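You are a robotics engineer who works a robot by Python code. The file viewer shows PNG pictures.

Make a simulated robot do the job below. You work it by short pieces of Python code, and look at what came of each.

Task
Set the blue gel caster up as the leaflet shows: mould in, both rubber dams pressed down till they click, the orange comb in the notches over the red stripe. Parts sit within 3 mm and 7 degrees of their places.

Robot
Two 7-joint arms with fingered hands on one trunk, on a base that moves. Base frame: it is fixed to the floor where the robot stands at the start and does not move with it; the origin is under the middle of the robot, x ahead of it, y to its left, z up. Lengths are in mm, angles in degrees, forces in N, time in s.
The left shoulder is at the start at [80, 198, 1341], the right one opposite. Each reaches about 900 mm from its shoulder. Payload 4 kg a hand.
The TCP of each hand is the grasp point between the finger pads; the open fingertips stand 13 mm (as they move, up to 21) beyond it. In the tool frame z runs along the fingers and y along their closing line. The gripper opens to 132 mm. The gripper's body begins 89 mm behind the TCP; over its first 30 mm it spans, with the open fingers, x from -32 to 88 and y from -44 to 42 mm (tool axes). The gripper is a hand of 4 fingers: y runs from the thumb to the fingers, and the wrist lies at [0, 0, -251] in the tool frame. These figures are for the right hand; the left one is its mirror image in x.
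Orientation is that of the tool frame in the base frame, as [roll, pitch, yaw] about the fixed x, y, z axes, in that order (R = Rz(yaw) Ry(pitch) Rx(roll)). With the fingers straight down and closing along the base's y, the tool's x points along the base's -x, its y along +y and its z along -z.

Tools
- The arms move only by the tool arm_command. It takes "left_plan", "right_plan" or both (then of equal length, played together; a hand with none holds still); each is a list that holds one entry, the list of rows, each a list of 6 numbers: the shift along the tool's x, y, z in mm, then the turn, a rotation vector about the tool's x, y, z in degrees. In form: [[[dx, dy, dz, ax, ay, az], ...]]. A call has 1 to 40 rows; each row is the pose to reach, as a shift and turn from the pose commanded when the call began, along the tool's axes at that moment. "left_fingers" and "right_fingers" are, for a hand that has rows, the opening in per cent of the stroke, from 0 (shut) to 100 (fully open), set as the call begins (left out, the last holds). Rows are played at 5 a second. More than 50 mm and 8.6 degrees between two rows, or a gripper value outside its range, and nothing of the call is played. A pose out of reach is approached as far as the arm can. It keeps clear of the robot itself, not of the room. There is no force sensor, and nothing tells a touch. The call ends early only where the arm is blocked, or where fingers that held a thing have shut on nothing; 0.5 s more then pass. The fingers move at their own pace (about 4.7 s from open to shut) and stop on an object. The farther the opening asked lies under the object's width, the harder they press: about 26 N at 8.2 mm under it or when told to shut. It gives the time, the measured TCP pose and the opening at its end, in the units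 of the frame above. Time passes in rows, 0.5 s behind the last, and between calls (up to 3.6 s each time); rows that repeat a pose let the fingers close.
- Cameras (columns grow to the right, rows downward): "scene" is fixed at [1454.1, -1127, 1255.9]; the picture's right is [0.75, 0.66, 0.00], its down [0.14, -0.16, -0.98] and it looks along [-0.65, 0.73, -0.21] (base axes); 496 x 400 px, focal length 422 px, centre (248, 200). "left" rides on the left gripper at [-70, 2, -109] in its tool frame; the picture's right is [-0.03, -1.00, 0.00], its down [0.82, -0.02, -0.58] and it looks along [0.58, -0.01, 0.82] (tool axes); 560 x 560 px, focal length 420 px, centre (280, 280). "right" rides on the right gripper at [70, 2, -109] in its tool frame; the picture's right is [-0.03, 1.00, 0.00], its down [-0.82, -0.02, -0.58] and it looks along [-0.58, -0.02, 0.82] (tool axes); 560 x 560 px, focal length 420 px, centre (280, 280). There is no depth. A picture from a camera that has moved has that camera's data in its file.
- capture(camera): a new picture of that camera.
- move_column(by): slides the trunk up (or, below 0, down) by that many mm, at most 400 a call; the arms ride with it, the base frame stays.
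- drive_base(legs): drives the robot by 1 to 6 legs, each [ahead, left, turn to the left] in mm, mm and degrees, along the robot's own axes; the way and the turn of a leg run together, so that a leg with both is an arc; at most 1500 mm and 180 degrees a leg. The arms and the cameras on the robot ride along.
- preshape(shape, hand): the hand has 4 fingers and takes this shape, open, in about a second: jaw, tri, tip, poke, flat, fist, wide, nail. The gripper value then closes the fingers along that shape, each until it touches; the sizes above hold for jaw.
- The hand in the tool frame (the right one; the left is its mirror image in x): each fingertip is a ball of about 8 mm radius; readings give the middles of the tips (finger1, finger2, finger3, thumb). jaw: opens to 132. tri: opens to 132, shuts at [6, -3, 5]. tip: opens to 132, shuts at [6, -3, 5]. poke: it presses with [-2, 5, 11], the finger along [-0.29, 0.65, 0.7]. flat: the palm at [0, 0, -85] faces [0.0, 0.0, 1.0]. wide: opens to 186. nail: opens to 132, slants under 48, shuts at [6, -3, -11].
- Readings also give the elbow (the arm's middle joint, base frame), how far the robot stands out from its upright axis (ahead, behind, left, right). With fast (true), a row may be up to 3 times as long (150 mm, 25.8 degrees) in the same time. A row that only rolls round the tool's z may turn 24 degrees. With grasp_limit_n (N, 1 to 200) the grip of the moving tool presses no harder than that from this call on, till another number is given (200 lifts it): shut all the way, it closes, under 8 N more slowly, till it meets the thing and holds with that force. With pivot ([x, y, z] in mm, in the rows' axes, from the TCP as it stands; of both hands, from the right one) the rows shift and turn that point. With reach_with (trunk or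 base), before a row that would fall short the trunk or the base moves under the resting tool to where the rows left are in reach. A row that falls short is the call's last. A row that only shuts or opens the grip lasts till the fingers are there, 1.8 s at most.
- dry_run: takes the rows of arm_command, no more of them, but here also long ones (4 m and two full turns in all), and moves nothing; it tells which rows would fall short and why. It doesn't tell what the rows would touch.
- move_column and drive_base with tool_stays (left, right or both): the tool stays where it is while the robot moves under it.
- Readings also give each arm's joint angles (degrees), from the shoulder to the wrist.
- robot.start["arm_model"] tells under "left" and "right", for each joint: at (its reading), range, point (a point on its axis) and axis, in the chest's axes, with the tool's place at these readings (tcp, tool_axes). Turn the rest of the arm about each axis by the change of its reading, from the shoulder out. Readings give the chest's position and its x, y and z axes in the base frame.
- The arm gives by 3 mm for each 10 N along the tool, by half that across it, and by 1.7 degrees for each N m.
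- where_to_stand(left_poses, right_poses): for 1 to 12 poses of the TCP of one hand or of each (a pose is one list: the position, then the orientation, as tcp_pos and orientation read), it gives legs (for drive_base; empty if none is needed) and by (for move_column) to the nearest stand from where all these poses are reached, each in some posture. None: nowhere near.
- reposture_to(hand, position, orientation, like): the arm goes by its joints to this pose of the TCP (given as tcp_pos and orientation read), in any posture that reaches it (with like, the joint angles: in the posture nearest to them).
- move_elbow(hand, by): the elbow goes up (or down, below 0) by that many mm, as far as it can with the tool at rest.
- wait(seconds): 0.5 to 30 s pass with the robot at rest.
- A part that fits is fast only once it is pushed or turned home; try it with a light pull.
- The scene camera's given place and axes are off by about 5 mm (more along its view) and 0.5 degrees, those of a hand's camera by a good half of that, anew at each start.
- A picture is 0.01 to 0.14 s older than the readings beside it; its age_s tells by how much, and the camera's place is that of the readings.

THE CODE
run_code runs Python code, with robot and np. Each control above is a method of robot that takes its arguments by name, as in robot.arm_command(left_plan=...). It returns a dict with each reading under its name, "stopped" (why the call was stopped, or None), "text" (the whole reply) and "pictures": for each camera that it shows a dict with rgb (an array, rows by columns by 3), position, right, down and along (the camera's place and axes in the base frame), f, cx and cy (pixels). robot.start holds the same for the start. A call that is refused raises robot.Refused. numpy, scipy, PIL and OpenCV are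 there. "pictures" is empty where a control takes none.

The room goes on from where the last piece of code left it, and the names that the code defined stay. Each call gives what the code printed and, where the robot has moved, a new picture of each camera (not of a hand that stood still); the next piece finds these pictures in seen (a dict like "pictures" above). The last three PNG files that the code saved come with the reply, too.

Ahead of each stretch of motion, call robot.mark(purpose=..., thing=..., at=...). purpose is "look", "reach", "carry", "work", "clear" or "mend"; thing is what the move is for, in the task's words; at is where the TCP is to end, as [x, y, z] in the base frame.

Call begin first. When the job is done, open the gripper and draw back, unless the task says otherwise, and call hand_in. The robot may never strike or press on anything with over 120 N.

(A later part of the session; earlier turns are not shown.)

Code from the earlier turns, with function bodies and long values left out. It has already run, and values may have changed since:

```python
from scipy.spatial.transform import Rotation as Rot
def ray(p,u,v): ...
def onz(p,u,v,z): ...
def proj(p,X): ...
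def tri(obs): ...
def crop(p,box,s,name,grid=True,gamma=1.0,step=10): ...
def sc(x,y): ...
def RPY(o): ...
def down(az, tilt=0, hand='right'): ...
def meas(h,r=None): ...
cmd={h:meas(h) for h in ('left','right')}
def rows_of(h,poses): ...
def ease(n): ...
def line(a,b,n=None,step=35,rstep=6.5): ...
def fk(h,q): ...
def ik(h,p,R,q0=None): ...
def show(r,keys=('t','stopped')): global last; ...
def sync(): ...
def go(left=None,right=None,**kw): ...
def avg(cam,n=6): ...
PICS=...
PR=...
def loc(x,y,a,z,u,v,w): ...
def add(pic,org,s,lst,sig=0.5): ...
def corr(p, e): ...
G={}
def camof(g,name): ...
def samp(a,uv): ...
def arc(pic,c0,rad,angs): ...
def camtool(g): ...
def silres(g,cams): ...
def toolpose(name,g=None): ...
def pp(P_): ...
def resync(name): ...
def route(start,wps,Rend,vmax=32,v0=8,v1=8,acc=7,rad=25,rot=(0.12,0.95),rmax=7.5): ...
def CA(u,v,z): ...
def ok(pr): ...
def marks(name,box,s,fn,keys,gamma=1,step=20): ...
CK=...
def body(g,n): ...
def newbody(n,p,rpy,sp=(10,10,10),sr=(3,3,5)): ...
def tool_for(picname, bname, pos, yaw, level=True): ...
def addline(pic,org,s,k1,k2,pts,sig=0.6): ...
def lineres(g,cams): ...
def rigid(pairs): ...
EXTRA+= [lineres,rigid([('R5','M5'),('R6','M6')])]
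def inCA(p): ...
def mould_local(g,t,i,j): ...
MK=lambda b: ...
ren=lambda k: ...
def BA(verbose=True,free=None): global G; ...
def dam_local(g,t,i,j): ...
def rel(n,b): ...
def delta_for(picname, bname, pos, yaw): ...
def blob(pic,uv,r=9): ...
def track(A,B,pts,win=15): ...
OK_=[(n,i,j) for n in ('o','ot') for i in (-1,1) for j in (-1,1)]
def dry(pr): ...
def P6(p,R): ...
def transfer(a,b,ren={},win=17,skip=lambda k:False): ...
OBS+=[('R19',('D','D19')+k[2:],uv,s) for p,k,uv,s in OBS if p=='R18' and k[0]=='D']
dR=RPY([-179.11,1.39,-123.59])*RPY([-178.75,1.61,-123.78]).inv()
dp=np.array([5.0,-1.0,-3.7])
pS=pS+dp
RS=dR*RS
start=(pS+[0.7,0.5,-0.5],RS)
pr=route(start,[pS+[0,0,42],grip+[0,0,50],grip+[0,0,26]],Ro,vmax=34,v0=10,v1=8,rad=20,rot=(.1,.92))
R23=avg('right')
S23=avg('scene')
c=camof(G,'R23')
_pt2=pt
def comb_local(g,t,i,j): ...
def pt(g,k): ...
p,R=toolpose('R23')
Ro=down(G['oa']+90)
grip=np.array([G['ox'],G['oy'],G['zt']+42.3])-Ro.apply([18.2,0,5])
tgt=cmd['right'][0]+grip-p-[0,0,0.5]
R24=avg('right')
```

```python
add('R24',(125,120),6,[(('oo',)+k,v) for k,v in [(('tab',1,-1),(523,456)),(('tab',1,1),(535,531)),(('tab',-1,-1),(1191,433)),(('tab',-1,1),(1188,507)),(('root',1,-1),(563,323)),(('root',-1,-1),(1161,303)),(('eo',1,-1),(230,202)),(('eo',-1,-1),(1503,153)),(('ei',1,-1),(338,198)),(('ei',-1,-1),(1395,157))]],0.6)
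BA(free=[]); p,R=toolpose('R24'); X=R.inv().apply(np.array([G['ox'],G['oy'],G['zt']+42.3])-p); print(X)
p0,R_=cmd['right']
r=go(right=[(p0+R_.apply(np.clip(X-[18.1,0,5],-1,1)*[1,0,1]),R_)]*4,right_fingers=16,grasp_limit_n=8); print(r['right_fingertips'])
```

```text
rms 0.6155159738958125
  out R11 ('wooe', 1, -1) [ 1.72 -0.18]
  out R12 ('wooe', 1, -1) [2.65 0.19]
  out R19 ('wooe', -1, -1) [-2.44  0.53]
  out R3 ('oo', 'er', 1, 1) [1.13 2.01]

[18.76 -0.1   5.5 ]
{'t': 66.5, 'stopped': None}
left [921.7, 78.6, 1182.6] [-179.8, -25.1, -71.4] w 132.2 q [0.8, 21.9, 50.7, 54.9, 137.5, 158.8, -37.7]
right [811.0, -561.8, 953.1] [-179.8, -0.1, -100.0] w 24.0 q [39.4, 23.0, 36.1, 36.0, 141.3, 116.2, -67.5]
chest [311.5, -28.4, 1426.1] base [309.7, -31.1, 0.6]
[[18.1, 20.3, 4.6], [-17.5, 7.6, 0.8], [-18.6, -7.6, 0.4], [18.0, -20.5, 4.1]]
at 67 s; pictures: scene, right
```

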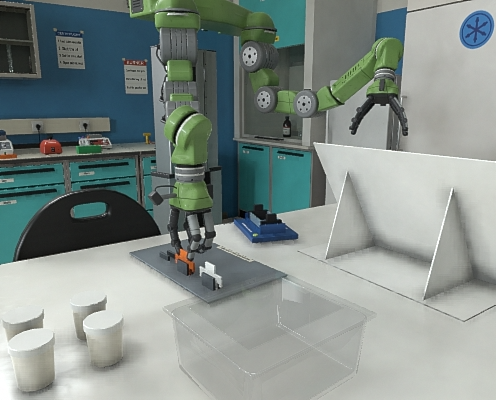

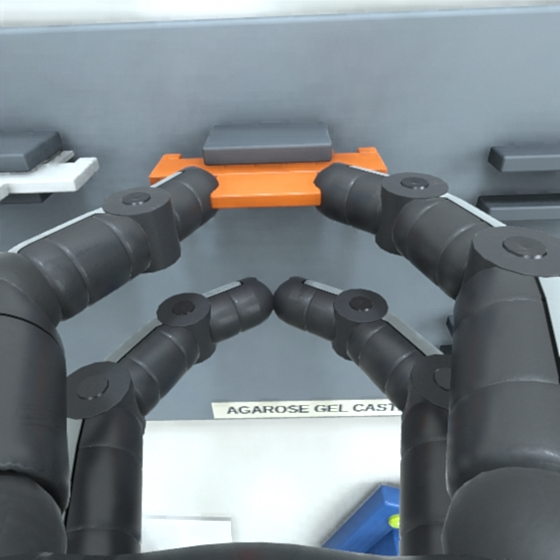

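```python
R25=avg('right')
p0=cmd['right'][0]; Rk=down(G['ca']); off=np.array([0.5,0,-1])
pr=route(cmd['right'],[p0+[0,0,64],CA(-17,0,1021)+off,CA(-17,0,997)+off],Rk,vmax=30,v0=7,v1=6,rad=24,rot=(.12,.9)); print(len(pr))
if ok(pr+[(CA(-17,0,966),Rk)]):
    robot.mark(purpose='carry',thing='orange comb',at=CA(-17,0,970).tolist())
    r=go(right=pr); print(r['right_fingertips'])
    R26=avg('right'); PICS['R26']=('right',R26,0)
    marks('R26',(110,0,470,220),5,'a.png',CK+MK('M8'),0.7)
    marks('R26',(140,215,420,370),6,'b.png',CK+MK('M8'),0.6)
```

```text
22
every row is in reach
{'t': 71.4, 'stopped': None}
left [922.4, 80.5, 1182.2] [-179.8, -25.1, -71.3] w 132.2 q [0.8, 22.8, 47.5, 57.6, 136.5, 160.0, -38.6]
right [727.4, -219.5, 998.1] [-179.9, 0.2, 147.0] w 23.0 q [-0.7, -21.6, 48.6, 90.7, 107.6, 161.6, 52.1]
chest [310.9, -28.7, 1430.2] base [309.7, -31.1, 0.6]
[[17.7, 22.0, 5.4], [-18.4, 8.7, 1.7], [-17.7, -8.4, 2.3], [18.0, -20.5, 4.1]]
a.png ('wooe', -1, -1) 265 193
a.png ('wooe', -1, 1) 1314 149
a.png ('wioe', -1, -1) 288 326
a.png ('wioe', -1, 1) 1303 285
a.png ('wii0', -1, -1) 412 272
a.png ('wii0', -1, 1) 1192 241
a.png ('bub', -1, 1) 1468 42
a.png ('M', 'M8', 'b', -1, -1) 456 440
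a.png ('M', 'M8', 'b', -1, 1) 1175 413
a.png ('M', 'M8', 't', -1, -1) 401 536
a.png ('M', 'M8', 't', -1, 1) 1220 506
a.png ('M', 'M8', 's', -1, -1) 521 559
a.png ('M', 'M8', 's', -1, 1) 1118 537
a.png ('M', 'M8', 's', 1, -1) 541 725
a.png ('M', 'M8', 's', 1, 1) 1112 705
a.png ('M', 'M8', 'f', -1, -1) 507 440
a.png ('M', 'M8', 'f', -1, 1) 1122 416
b.png ('pl', 1, -1) 237 762
b.png ('pl', 1, 1) 1484 730
b.png ('wooe', 1, -1) 453 766
b.png ('wooe', 1, 1) 1249 745
b.png ('wioe', 1, -1) 441 698
b.png ('wioe', 1, 1) 1255 677
b.png ('wii0', 1, -1) 522 521
b.png ('wii0', 1, 1) 1173 504
b.png ('bub', 1, -1) 336 654
b.png ('M', 'M8', 'b', 1, -1) 526 430
b.png ('M', 'M8', 'b', 1, 1) 1169 412
b.png ('M', 'M8', 't', 1, -1) 492 609
b.png ('M', 'M8', 't', 1, 1) 1204 591
b.png ('M', 'M8', 'f', 1, -1) 573 432
b.png ('M', 'M8', 'f', 1, 1) 1122 417
at 71 s; pictures: scene, right, a.png, b.png
```

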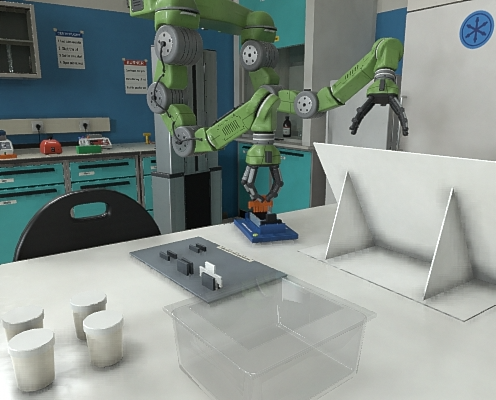

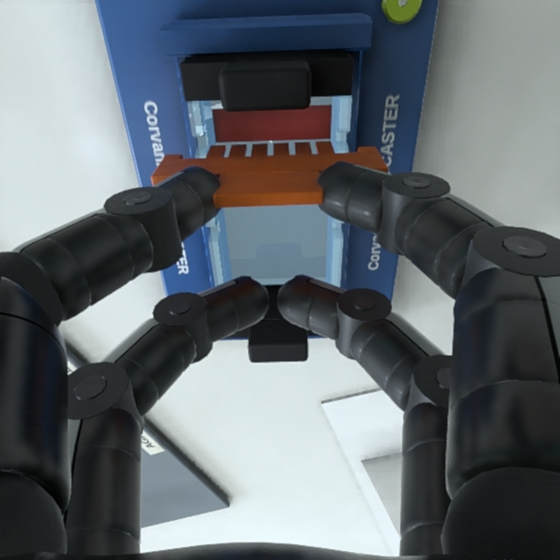

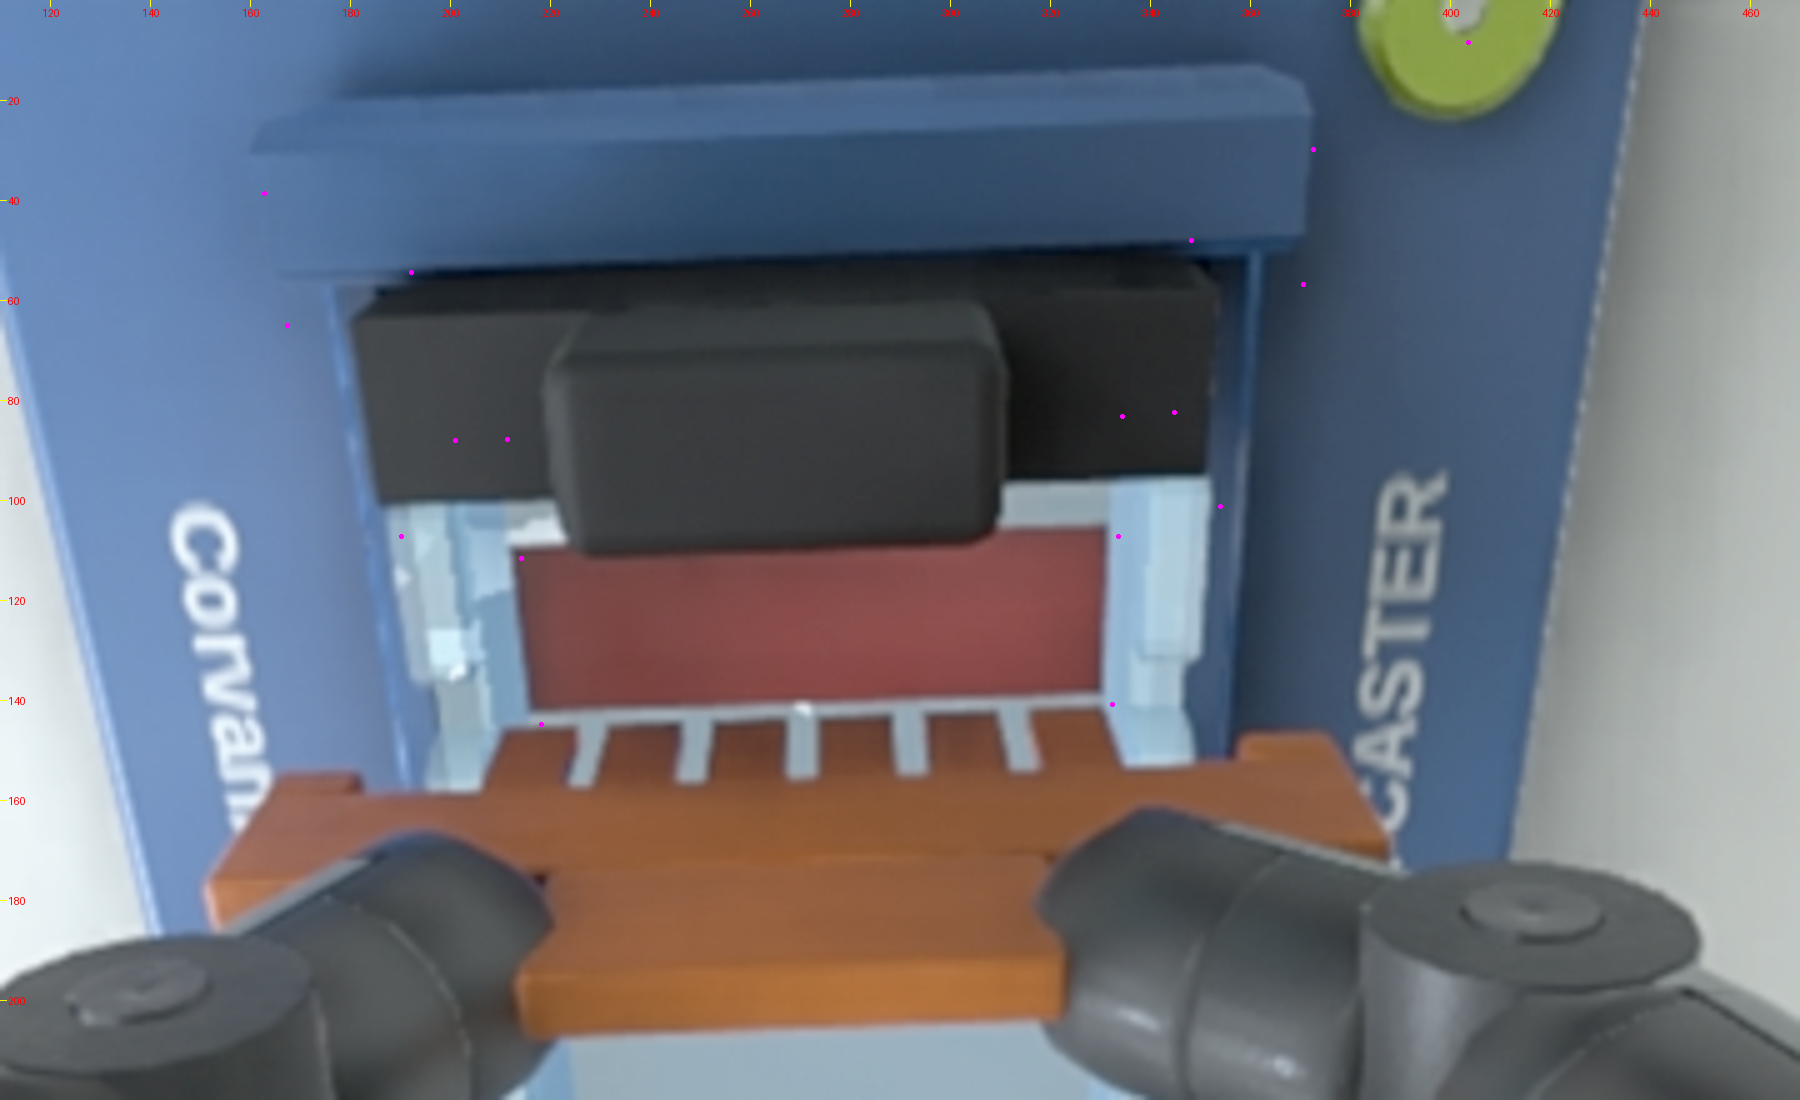

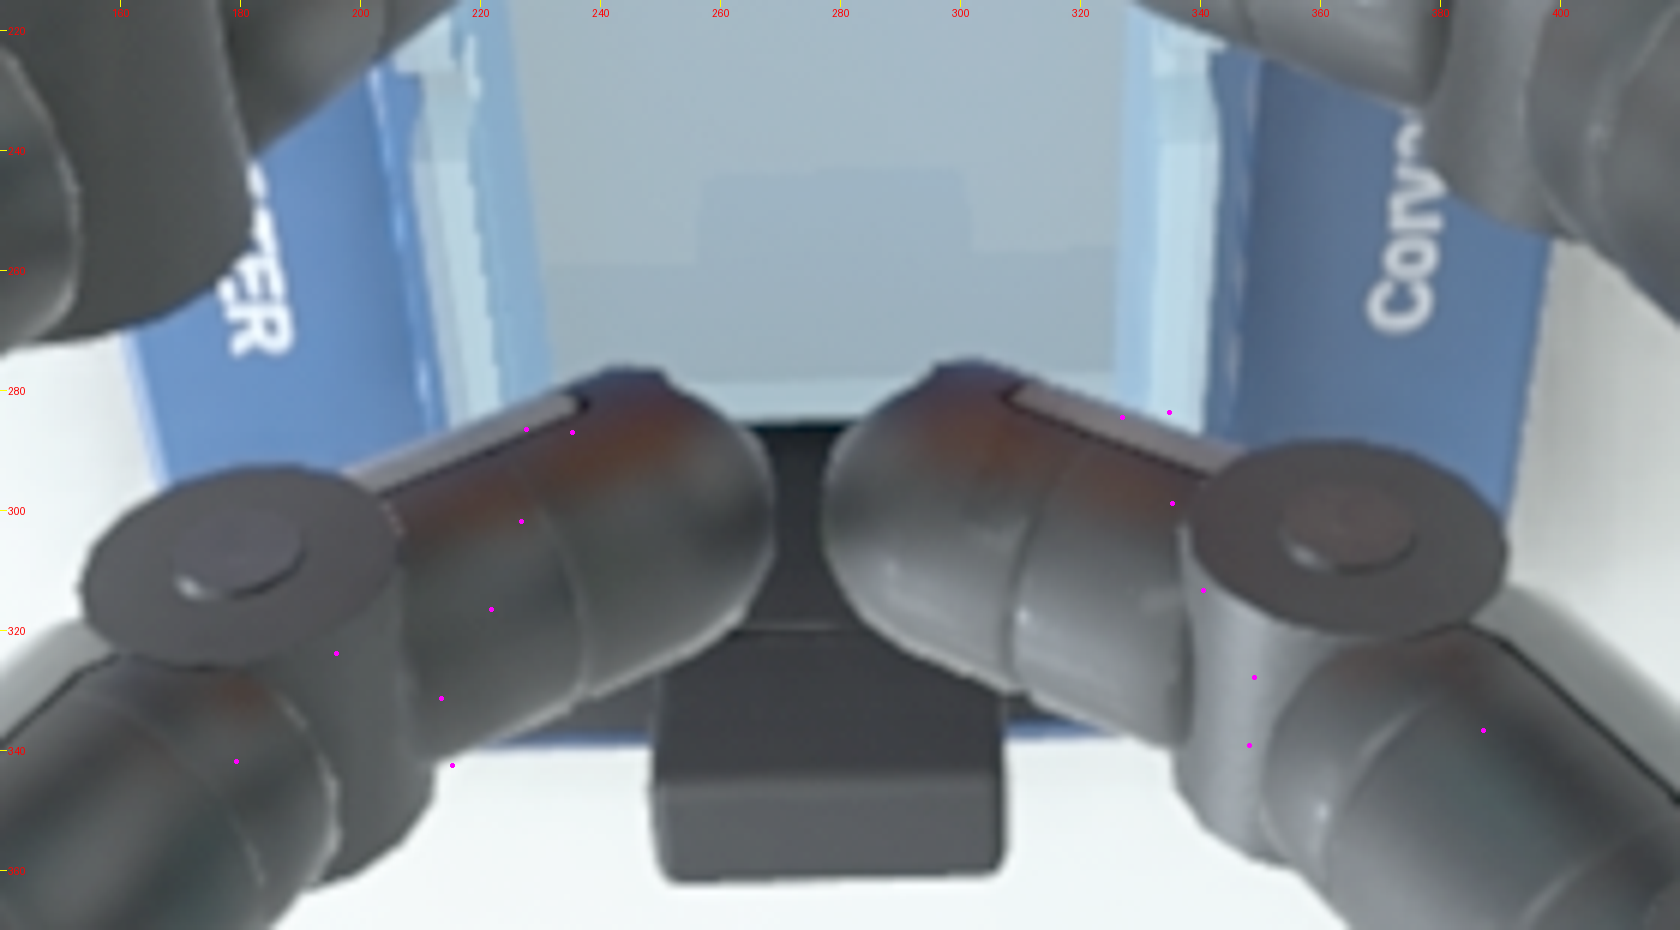

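```python
_camof=camof
PR.update({'sh0':(0,3),'sh1':(0,3),'sh2':(0,1),'n0':(-37.6,.4),'n1':(-31.6,.4),'nz':(24,1)})
LATE={'R26'}
def camof(g,name):
    q=_camof(g,name)
    if name in LATE:   # the caster has shifted a little: work in the caster's old frame
        Rz=Rot.from_euler('z',g.get('sh2',0),degrees=True).as_matrix();c=np.array([g['cx'],g['cy'],0])
        q['position']=Rz@(q['position']-c)+c+[g.get('sh0',0),g.get('sh1',0),0]
        for a in('right','down','along'): q[a]=Rz@q[a]
    return q
_ml=mould_local
def mould_local(g,t,i,j):
    if t=='nt': return np.array([g['n0'],j*g['mW']/2,g['mH']])
    if t=='nb': return np.array([g['n1'],j*g['mW']/2,g['nz']])
    return _ml(g,t,i,j)
newbody('M9',CA(0,0,G['cz']),[0,0,G['ca']],sp=(5,5,.3),sr=(.2,.2,2))
newbody('DB',CA(-57,0,G['cz']),[0,0,G['ca']+90],sp=(5,5,3),sr=(2,2,2))
newbody('DA',CA(57,0,G['cz']),[0,0,G['ca']+90],sp=(.5,.5,3),sr=(1,1,1))
newbody('O26',CA(-35,0,951),[0,0,G['ca']-90],sr=(4,3,4))
o=(110,0)
add('R26',o,5,[(('wooe',-1,-1),(249,155)),(('wooe',-1,1),(1312,112)),(('wtoe',-1,1),(1305,236)),(('bub',-1,1),(1463,8))],0.8)
add('R26',o,5,[(('M','M9')+k,v) for k,v in [(('s',-1,-1),(510,548)),(('s',-1,1),(1109,525)),(('s',1,-1),(530,712)),(('s',1,1),(1102,693)),(('nt',0,-1),(412,683)),(('nt',0,1),(1202,657)),(('nb',0,1),(1185,706))]],0.6)
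add('R26',o,5,[(('D','DB')+k,v) for k,v in [(('s',-1,1),(351,321)),(('s',1,1),(1219,287)),(('s',-1,-1),(380,504)),(('s',1,-1),(1206,475))]],0.6)
add('R26',o,5,[(('D','DB')+k,v) for k,v in [(('t',-1,1),(545,358)),(('t',1,1),(1005,341)),(('t',-1,-1),(571,559)),(('t',1,-1),(997,542))]],1.2)
addline('R26',o,5,('pl',-1,-1),('pl',1,-1),[(0,300),(146,930)],1)
addline('R26',o,5,('pl',-1,1),('pl',1,1),[(1645,5),(1510,860)],1)
o2=(140,215)
addline('R26',o2,6,('pl',-1,-1),('pl',1,-1),[(120,342),(153,485)],1)
addline('R26',o2,6,('pl',-1,1),('pl',1,1),[(1553,245),(1507,520)],1)
addline('R26',o2,6,('pl',1,-1),('pl',1,1),[(480,750),(1130,737)],1)
addline('R26',o2,6,('M','M9','f',1,-1),('M','M9','f',1,1),[(800,422)],.7)
addline('R26',o2,6,('M','M9','t',-1,1),('M','M9','t',1,1),[(1221,160),(1200,450)],.7)
addline('R26',o2,6,('M','M9','t',-1,-1),('M','M9','t',1,-1),[(411,175),(450,420)],.7)
add('R26',o2,6,[(('D','DA')+k,v) for k,v in [(('t',-1,1),(648,784)),(('t',1,1),(1008,774)),(('t',-1,-1),(662,886)),(('t',1,-1),(1003,877))]],1.)
addline('R26',o2,6,('D','DA','s',-1,1),('D','DA','s',1,1),[(800,628)],.7)
CO=[(('tab',1,-1),(517,975)),(('tab',1,1),(526,1039)),(('tab',-1,-1),(1066,957)),(('tab',-1,1),(1063,1019)),(('bar',1,-1),(203,884)),(('bar',-1,-1),(1391,842)),(('eo',1,-1),(273,775)),(('eo',-1,-1),(1327,733)),(('ei',1,-1),(360,772)),(('ei',-1,-1),(1238,736))]
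add('R26',o,5,[(('O','O26')+k,v) for k,v in CO],0.6)
addline('R26',o,5,('O','O26','er',1,-1),('O','O26','er',-1,-1),[(450,793),(800,780),(1160,767)])
addline('R26',o,5,('O','O26','bar',1,-1),('O','O26','bar',-1,-1),[(600,870),(1000,856)])
BA(free=['bz'])
def inM(p,b='M9'):
    q,Q=body(G,b);return Q.inv().apply(p-q)
def combrep(n,b):
    p,R=toolpose(n);q,Q=body(G,b)
    print('comb bar bottom in mould',inM(q+Q.apply([0,0,G['bz']])),'teeth',inM(q),'tab',inM(q+Q.apply([0,0,42.3])),(body(G,'M9')[1].inv()*Q).as_euler('xyz',degrees=True)+[0,0,90],'| grip in tool',R.inv().apply(q+Q.apply([0,0,42.3])-p))
combrep('R26','O26')
for b,a in (('M9',0),('DA',90),('DB',90)): print(b,inCA(body(G,b)[0]),body(G,b)[1].as_euler('xyz',degrees=True)-[0,0,G['ca']+a])
```

```text
rms 0.6232164551203144
  out R11 ('wooe', 1, -1) [ 1.72 -0.18]
  out R12 ('wooe', 1, -1) [2.65 0.19]
  out R19 ('wooe', -1, -1) [-2.44  0.53]
  out R3 ('oo', 'er', 1, 1) [0.81 2.27]
bz 17.57±0.30; sh0 2.32±0.71; sh1 -0.76±0.70; sh2 0.21±0.15; n0 -37.56±0.19; n1 -31.77±0.28; nz 23.74±0.78; M9X 741.65±0.20; M9Y -229.58±0.18; M9Z 915.94±0.27; M9r -0.03±0.18; M9p -0.05±0.18; M9w -32.68±0.19; DBX 694.42±0.43; DBY -199.55±0.40; DBZ 916.14±0.59; DBr -0.47±0.74; DBp -0.13±0.57; DBw 57.39±0.23; DAX 789.38±0.46; DAY -260.79±0.44; DAZ 915.93±0.92; DAr -0.49±0.89; DAp -0.02±0.55; DAw 57.40±0.80; O26X 712.88±0.19; O26Y -211.55±0.18; O26Z 948.29±0.41; O26r 0.62±0.25; O26p -0.60±0.23; O26w -122.57±0.19
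comb bar bottom in mould [-34.1   -0.21  49.94] teeth [-33.92  -0.38  32.38] tab [-34.35   0.04  74.67] [ 0.58 -0.57  0.11] | grip in tool [18.27  0.07  6.63]
M9 [-0.06  0.41 -0.08] [-0.03 -0.05  0.03]
DA [56.97 -0.05 -0.08] [-0.49 -0.02  0.12]
DB [-56.03   0.15   0.12] [-0.47 -0.13  0.11]
at 71 s; pictures: none, as the robot has not moved
```

```python
qM,QM=body(G,'M9'); seat=qM+QM.apply([-34.06,0,G['nz']-G['bz']])
pS,RS=delta_for('R26','O26',seat,G['M9w']-90); print(pp((pS,RS)),pp(cmd['right']))
r=go(right=line(cmd['right'],(pS+[0,0,13.5],RS),n=3))
R27=avg('right'); PICS['R27']=('right',R27,0); LATE.add('R27')
marks('R27',(110,0,470,220),5,'a.png',[k for p,k,uv,s in OBS if p=='R26' and k[0]!='O'],0.7)
marks('R27',(140,235,420,390),6,'b.png',[k for p,k,uv,s in OBS if p=='R26' and k[0]!='O'],0.6)
```

```text
[ 727.93 -221.15  969.6   179.4    -0.63  147.17] [ 727.68 -220.77  996.    180.      0.    147.28]
{'t': 72.4, 'stopped': None}
left [922.0, 80.7, 1182.3] [-179.8, -25.1, -71.3] w 132.2 q [0.8, 22.8, 47.1, 57.9, 136.8, 159.7, -38.4]
right [727.3, -220.7, 984.5] [179.5, -0.3, 147.0] w 22.8 q [0.0, -20.4, 45.1, 90.9, 114.3, 155.2, 57.5]
chest [310.3, -27.9, 1432.1] base [309.7, -31.1, 0.6]
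a.png ('wooe', -1, -1) 182 157
a.png ('wooe', -1, 1) 1342 115
a.png ('wtoe', -1, 1) 1330 248
a.png ('bub', -1, 1) 1504 6
a.png ('M', 'M9', 's', -1, -1) 472 580
a.png ('M', 'M9', 's', -1, 1) 1116 557
a.png ('M', 'M9', 's', 1, -1) 494 758
a.png ('M', 'M9', 's', 1, 1) 1109 737
a.png ('M', 'M9', 'nt', 0, -1) 364 730
a.png ('M', 'M9', 'nt', 0, 1) 1220 701
a.png ('M', 'M9', 'nb', 0, 1) 1200 753
a.png ('D', 'DB', 's', -1, 1) 294 338
a.png ('D', 'DB', 's', 1, 1) 1242 303
a.png ('D', 'DB', 's', -1, -1) 327 538
a.png ('D', 'DB', 's', 1, -1) 1228 506
a.png ('D', 'DB', 't', -1, 1) 510 388
a.png ('D', 'DB', 't', 1, 1) 1007 370
a.png ('D', 'DB', 't', -1, -1) 533 588
a.png ('D', 'DB', 't', 1, -1) 1006 572
b.png ('D', 'DA', 't', -1, 1) 627 801
b.png ('D', 'DA', 't', 1, 1) 1007 790
b.png ('D', 'DA', 't', -1, -1) 639 901
b.png ('D', 'DA', 't', 1, -1) 1006 891
at 72 s; pictures: scene, right, a.png, b.png
```

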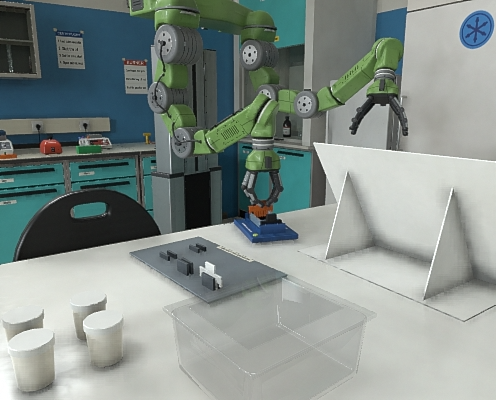

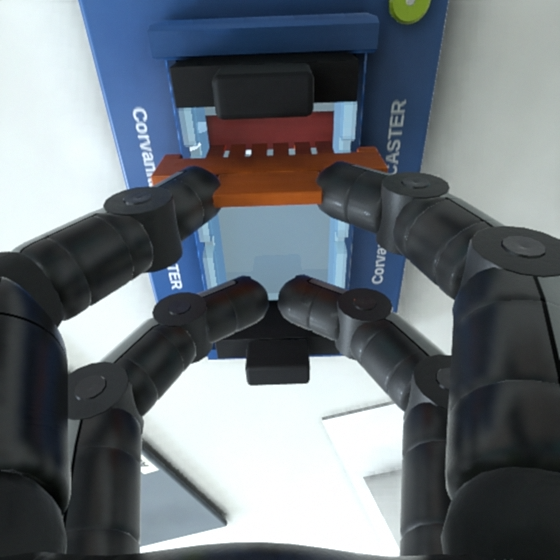

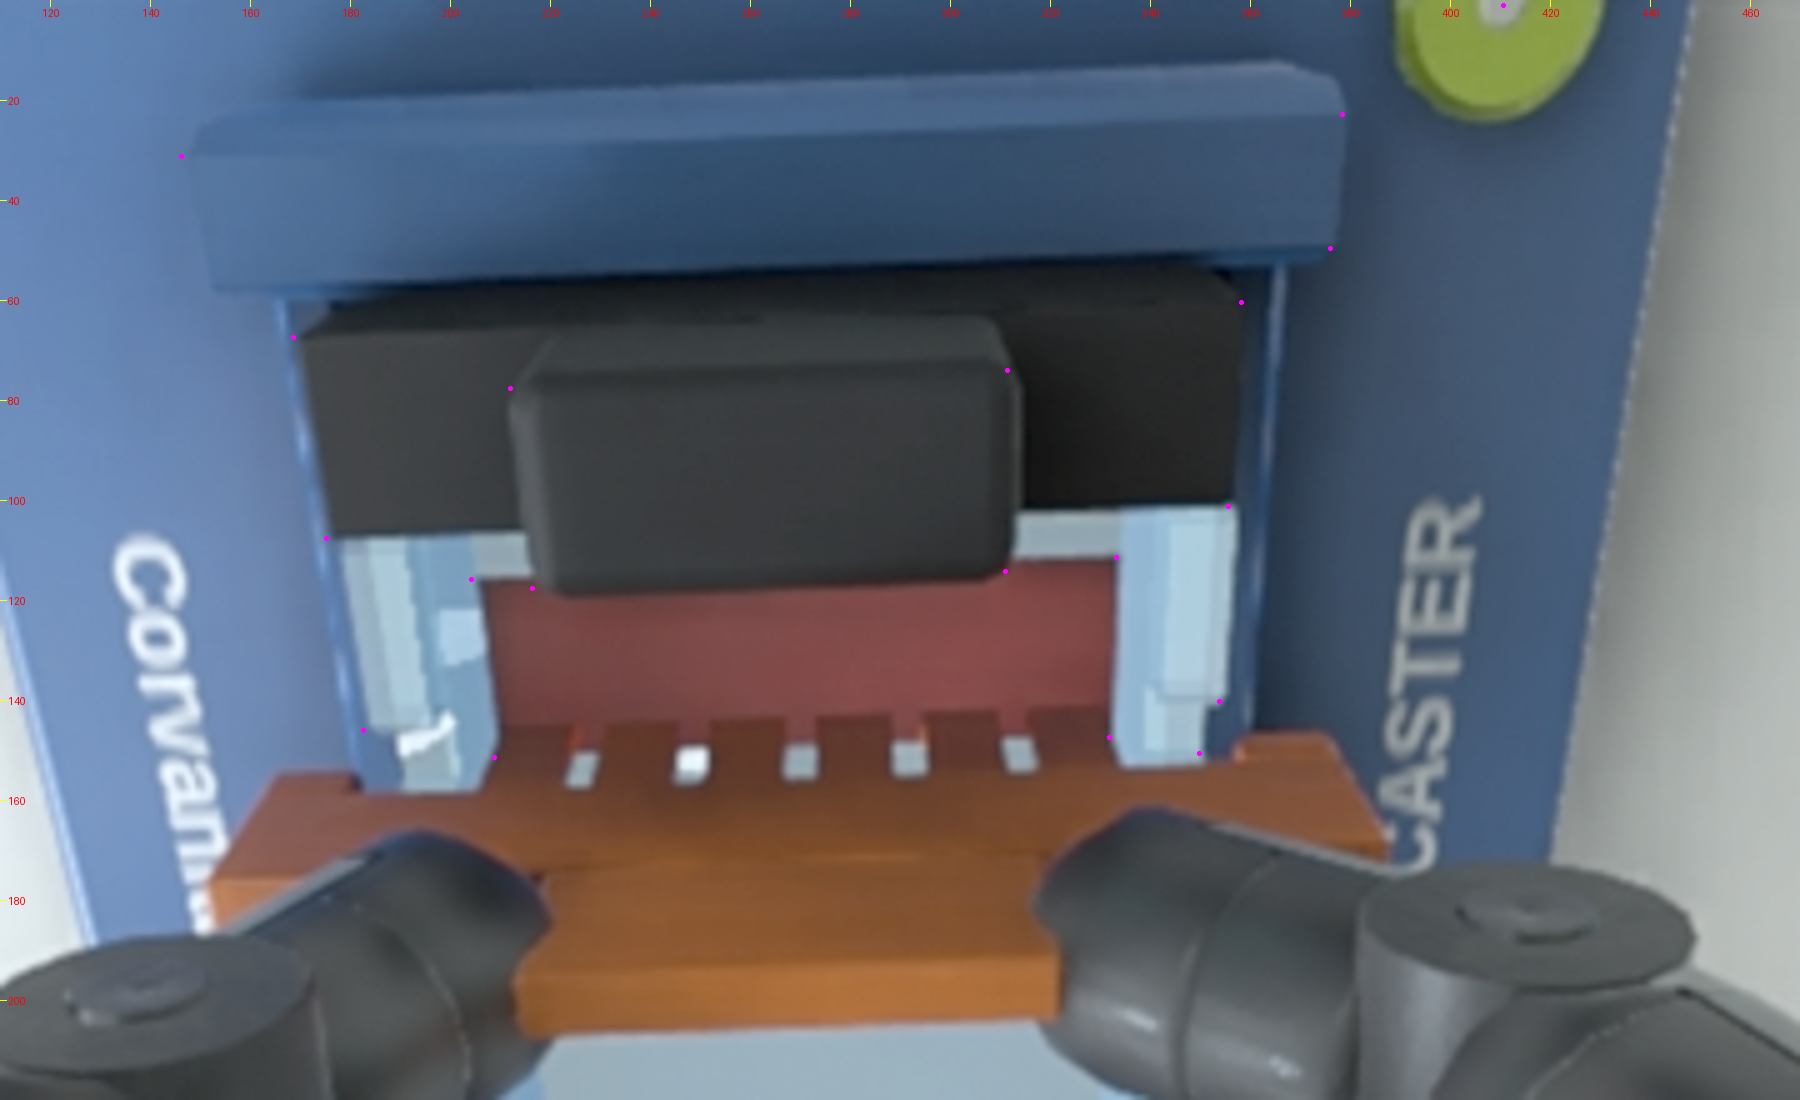

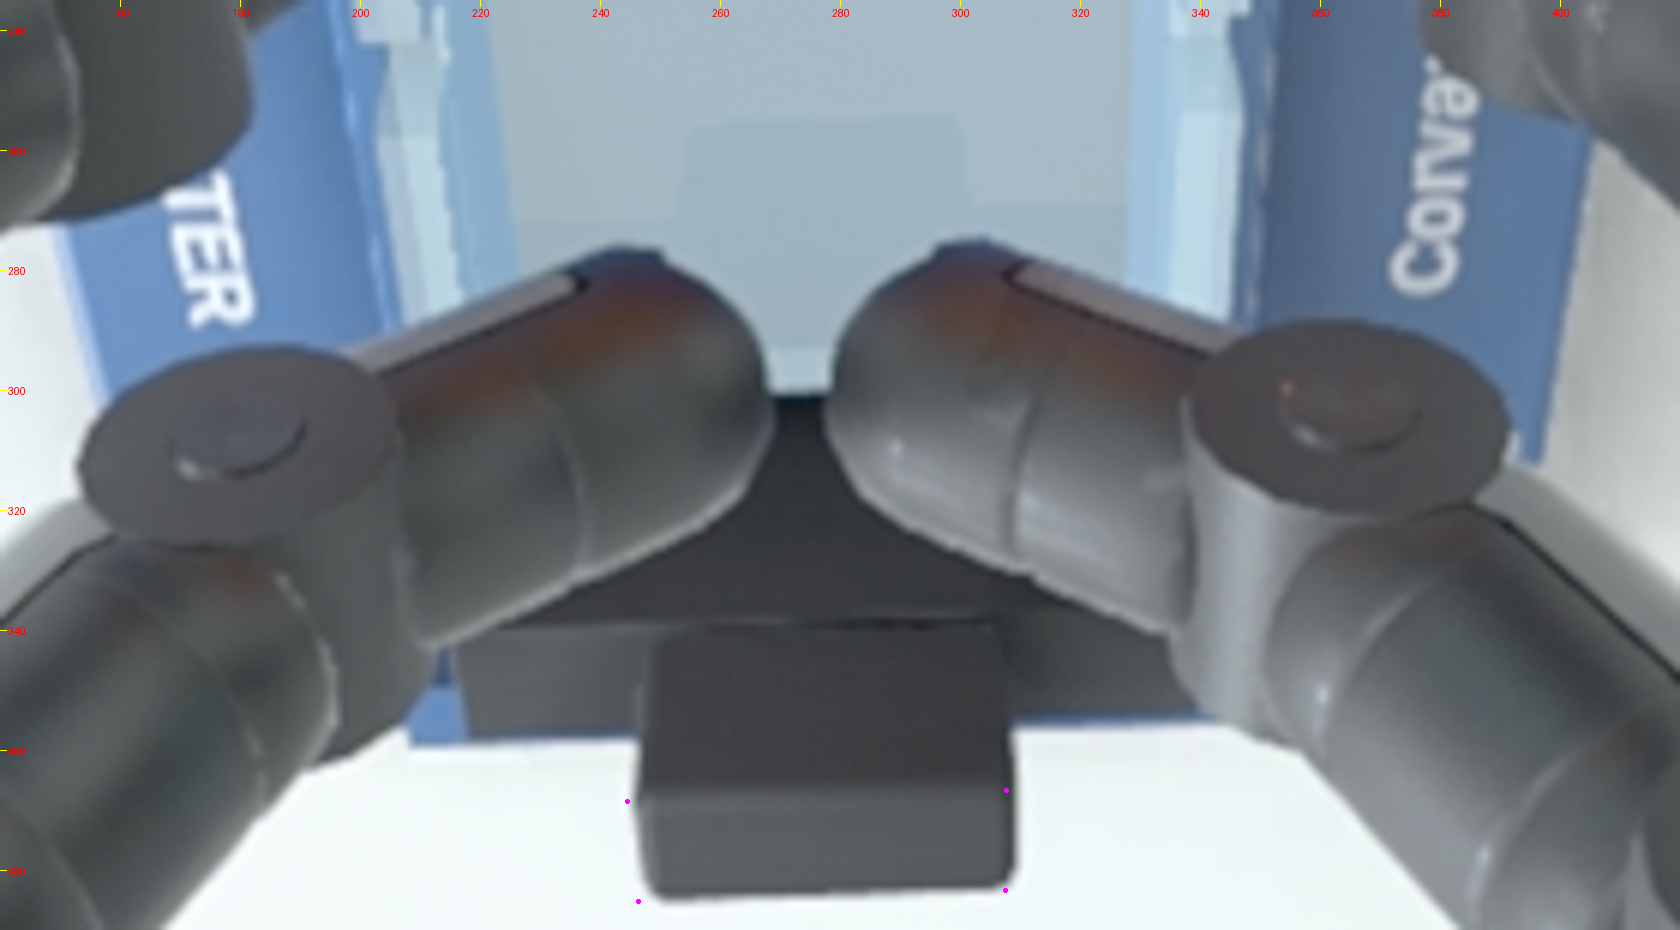

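```python
o=(110,0);o2=(140,235)
add('R27',o,5,[(('wooe',-1,-1),(186,158)),(('wooe',-1,1),(1348,113)),(('wtoe',-1,1),(1337,246)),(('bub',-1,1),(1502,3))],0.8)
add('R27',o,5,[(('M','M9')+k,v) for k,v in [(('s',-1,-1),(477,579)),(('s',-1,1),(1120,556)),(('nt',0,-1),(369,731)),(('nt',0,1),(1226,702))]],0.6)
add('R27',o,5,[(('D','DB')+k,v) for k,v in [(('s',-1,1),(298,338)),(('s',1,1),(1246,301)),(('s',-1,-1),(331,539)),(('s',1,-1),(1232,505))]],0.6)
add('R27',o2,6,[(('D','DA')+k,v) for k,v in [(('t',-1,1),(634,798)),(('t',1,1),(1018,787)),(('t',-1,-1),(646,902)),(('t',1,-1),(1014,890)),(('s',-1,-1),(468,738))]]+[(('wooe',1,-1),(409,749))],1.)
addline('R27',o2,6,('M','M9','f',1,-1),('M','M9','f',1,1),[(800,392)],.7)
addline('R27',o2,6,('D','DA','s',-1,1),('D','DA','s',1,1),[(600,626)],.7)
newbody('O27',CA(-35,0,937),[0,0,G['ca']-90],sr=(4,3,4))
add('R27',o,5,[(('O','O27')+k,(v[0]-(2 if k[1]<0 else -1),v[1]-1)) for k,v in CO],0.6)
EXTRA.append(rigid([('R26','O26'),('R27','O27')]))
BA(free=['R26_*','O26*','M9*','DA*','DB*','sh*','n0','n1','nz'])
combrep('R27','O27')
q,Q=body(G,'O27'); e=inM(q+Q.apply([0,0,G['bz']]))-[G['n0']+3.5,0,G['nz']]; print(e)
if np.abs(e[:2]).max()<1.5:
    p0=cmd['right'][0]; pS=p0-body(G,'M9')[1].apply(e)
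    r=go(right=[(pS+[0,0,z],RS) for z in (e[2]-2,e[2]-5,e[2]-8,3,1,-0.8)])
    R28=avg('right'); PICS['R28']=('right',R28,0); LATE.add('R28'); S28=avg('scene')
    marks('R28',(110,0,470,220),5,'a.png',[k for p,k,uv,s in OBS if p=='R27' and k[0]!='O'],0.7)
    marks('R28',(140,265,420,420),6,'b.png',[k for p,k,uv,s in OBS if p=='R27' and k[0]!='O'],0.6)
    crop(S28,(225,180,305,250),12,'c.png',gamma=.6)
```

```text
rms 0.6209946638502415
  out R11 ('wooe', 1, -1) [ 1.72 -0.18]
  out R12 ('wooe', 1, -1) [2.65 0.19]
  out R19 ('wooe', -1, -1) [-2.44  0.53]
  out R3 ('oo', 'er', 1, 1) [0.81 2.27]
sh0 2.18±0.49; sh1 -0.97±0.49; sh2 0.13±0.11; n0 -37.52±0.16; n1 -31.77±0.28; nz 23.71±0.77; M9X 741.62±0.15; M9Y -229.60±0.15; M9Z 915.95±0.24; M9r -0.04±0.18; M9p -0.04±0.17; M9w -32.75±0.15; DBX 694.39±0.39; DBY -199.59±0.35; DBZ 916.15±0.41; DBr -0.47±0.71; DBp -0.06±0.54; DBw 57.35±0.17; DAX 789.41±0.43; DAY -260.71±0.41; DAZ 916.00±0.73; DAr -0.59±0.75; DAp -0.10±0.47; DAw 57.34±0.61; O26X 712.89±0.15; O26Y -211.58±0.15; O26Z 948.11±0.34; O26r 0.54±0.20; O26p -0.59±0.19; O26w -122.60±0.15; O27X 713.84±0.16; O27Y -211.69±0.15; O27Z 934.20±0.35; O27r 0.14±0.20; O27p 0.00±0.19; O27w -122.54±0.16
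comb bar bottom in mould [-33.07   0.    35.84] teeth [-33.04   0.01  18.28] tab [-33.12  -0.02  60.58] [0.1  0.04 0.21] | grip in tool [18.25  0.03  6.91]
[ 0.94  0.   12.13]
{'t': 73.9, 'stopped': None}
left [922.1, 80.6, 1182.3] [-179.8, -25.1, -71.3] w 132.2 q [0.8, 22.8, 46.9, 58.1, 136.9, 159.5, -38.2]
right [726.2, -220.6, 970.4] [179.5, -0.7, 147.0] w 22.8 q [0.3, -21.2, 45.0, 89.3, 119.5, 149.5, 62.3]
chest [312.0, -28.2, 1433.5] base [309.7, -31.1, 0.6]
a.png ('wooe', -1, -1) 144 187
a.png ('wooe', -1, 1) 1395 141
a.png ('wtoe', -1, 1) 1381 284
a.png ('bub', -1, 1) 1563 24
a.png ('M', 'M9', 's', -1, -1) 460 631
a.png ('M', 'M9', 's', -1, 1) 1145 608
a.png ('M', 'M9', 'nt', 0, -1) 342 798
a.png ('M', 'M9', 'nt', 0, 1) 1260 768
a.png ('D', 'DB', 's', -1, 1) 263 382
a.png ('D', 'DB', 's', 1, 1) 1288 344
a.png ('D', 'DB', 's', -1, -1) 300 596
a.png ('D', 'DB', 's', 1, -1) 1271 561
b.png ('D', 'DA', 't', -1, 1) 628 766
b.png ('D', 'DA', 't', 1, 1) 1030 756
b.png ('D', 'DA', 't', -1, -1) 639 868
b.png ('D', 'DA', 't', 1, -1) 1029 858
b.png ('D', 'DA', 's', -1, -1) 450 688
b.png ('wooe', 1, -1) 390 693
at 74 s; pictures: scene, right, a.png, b.png, c.png
```

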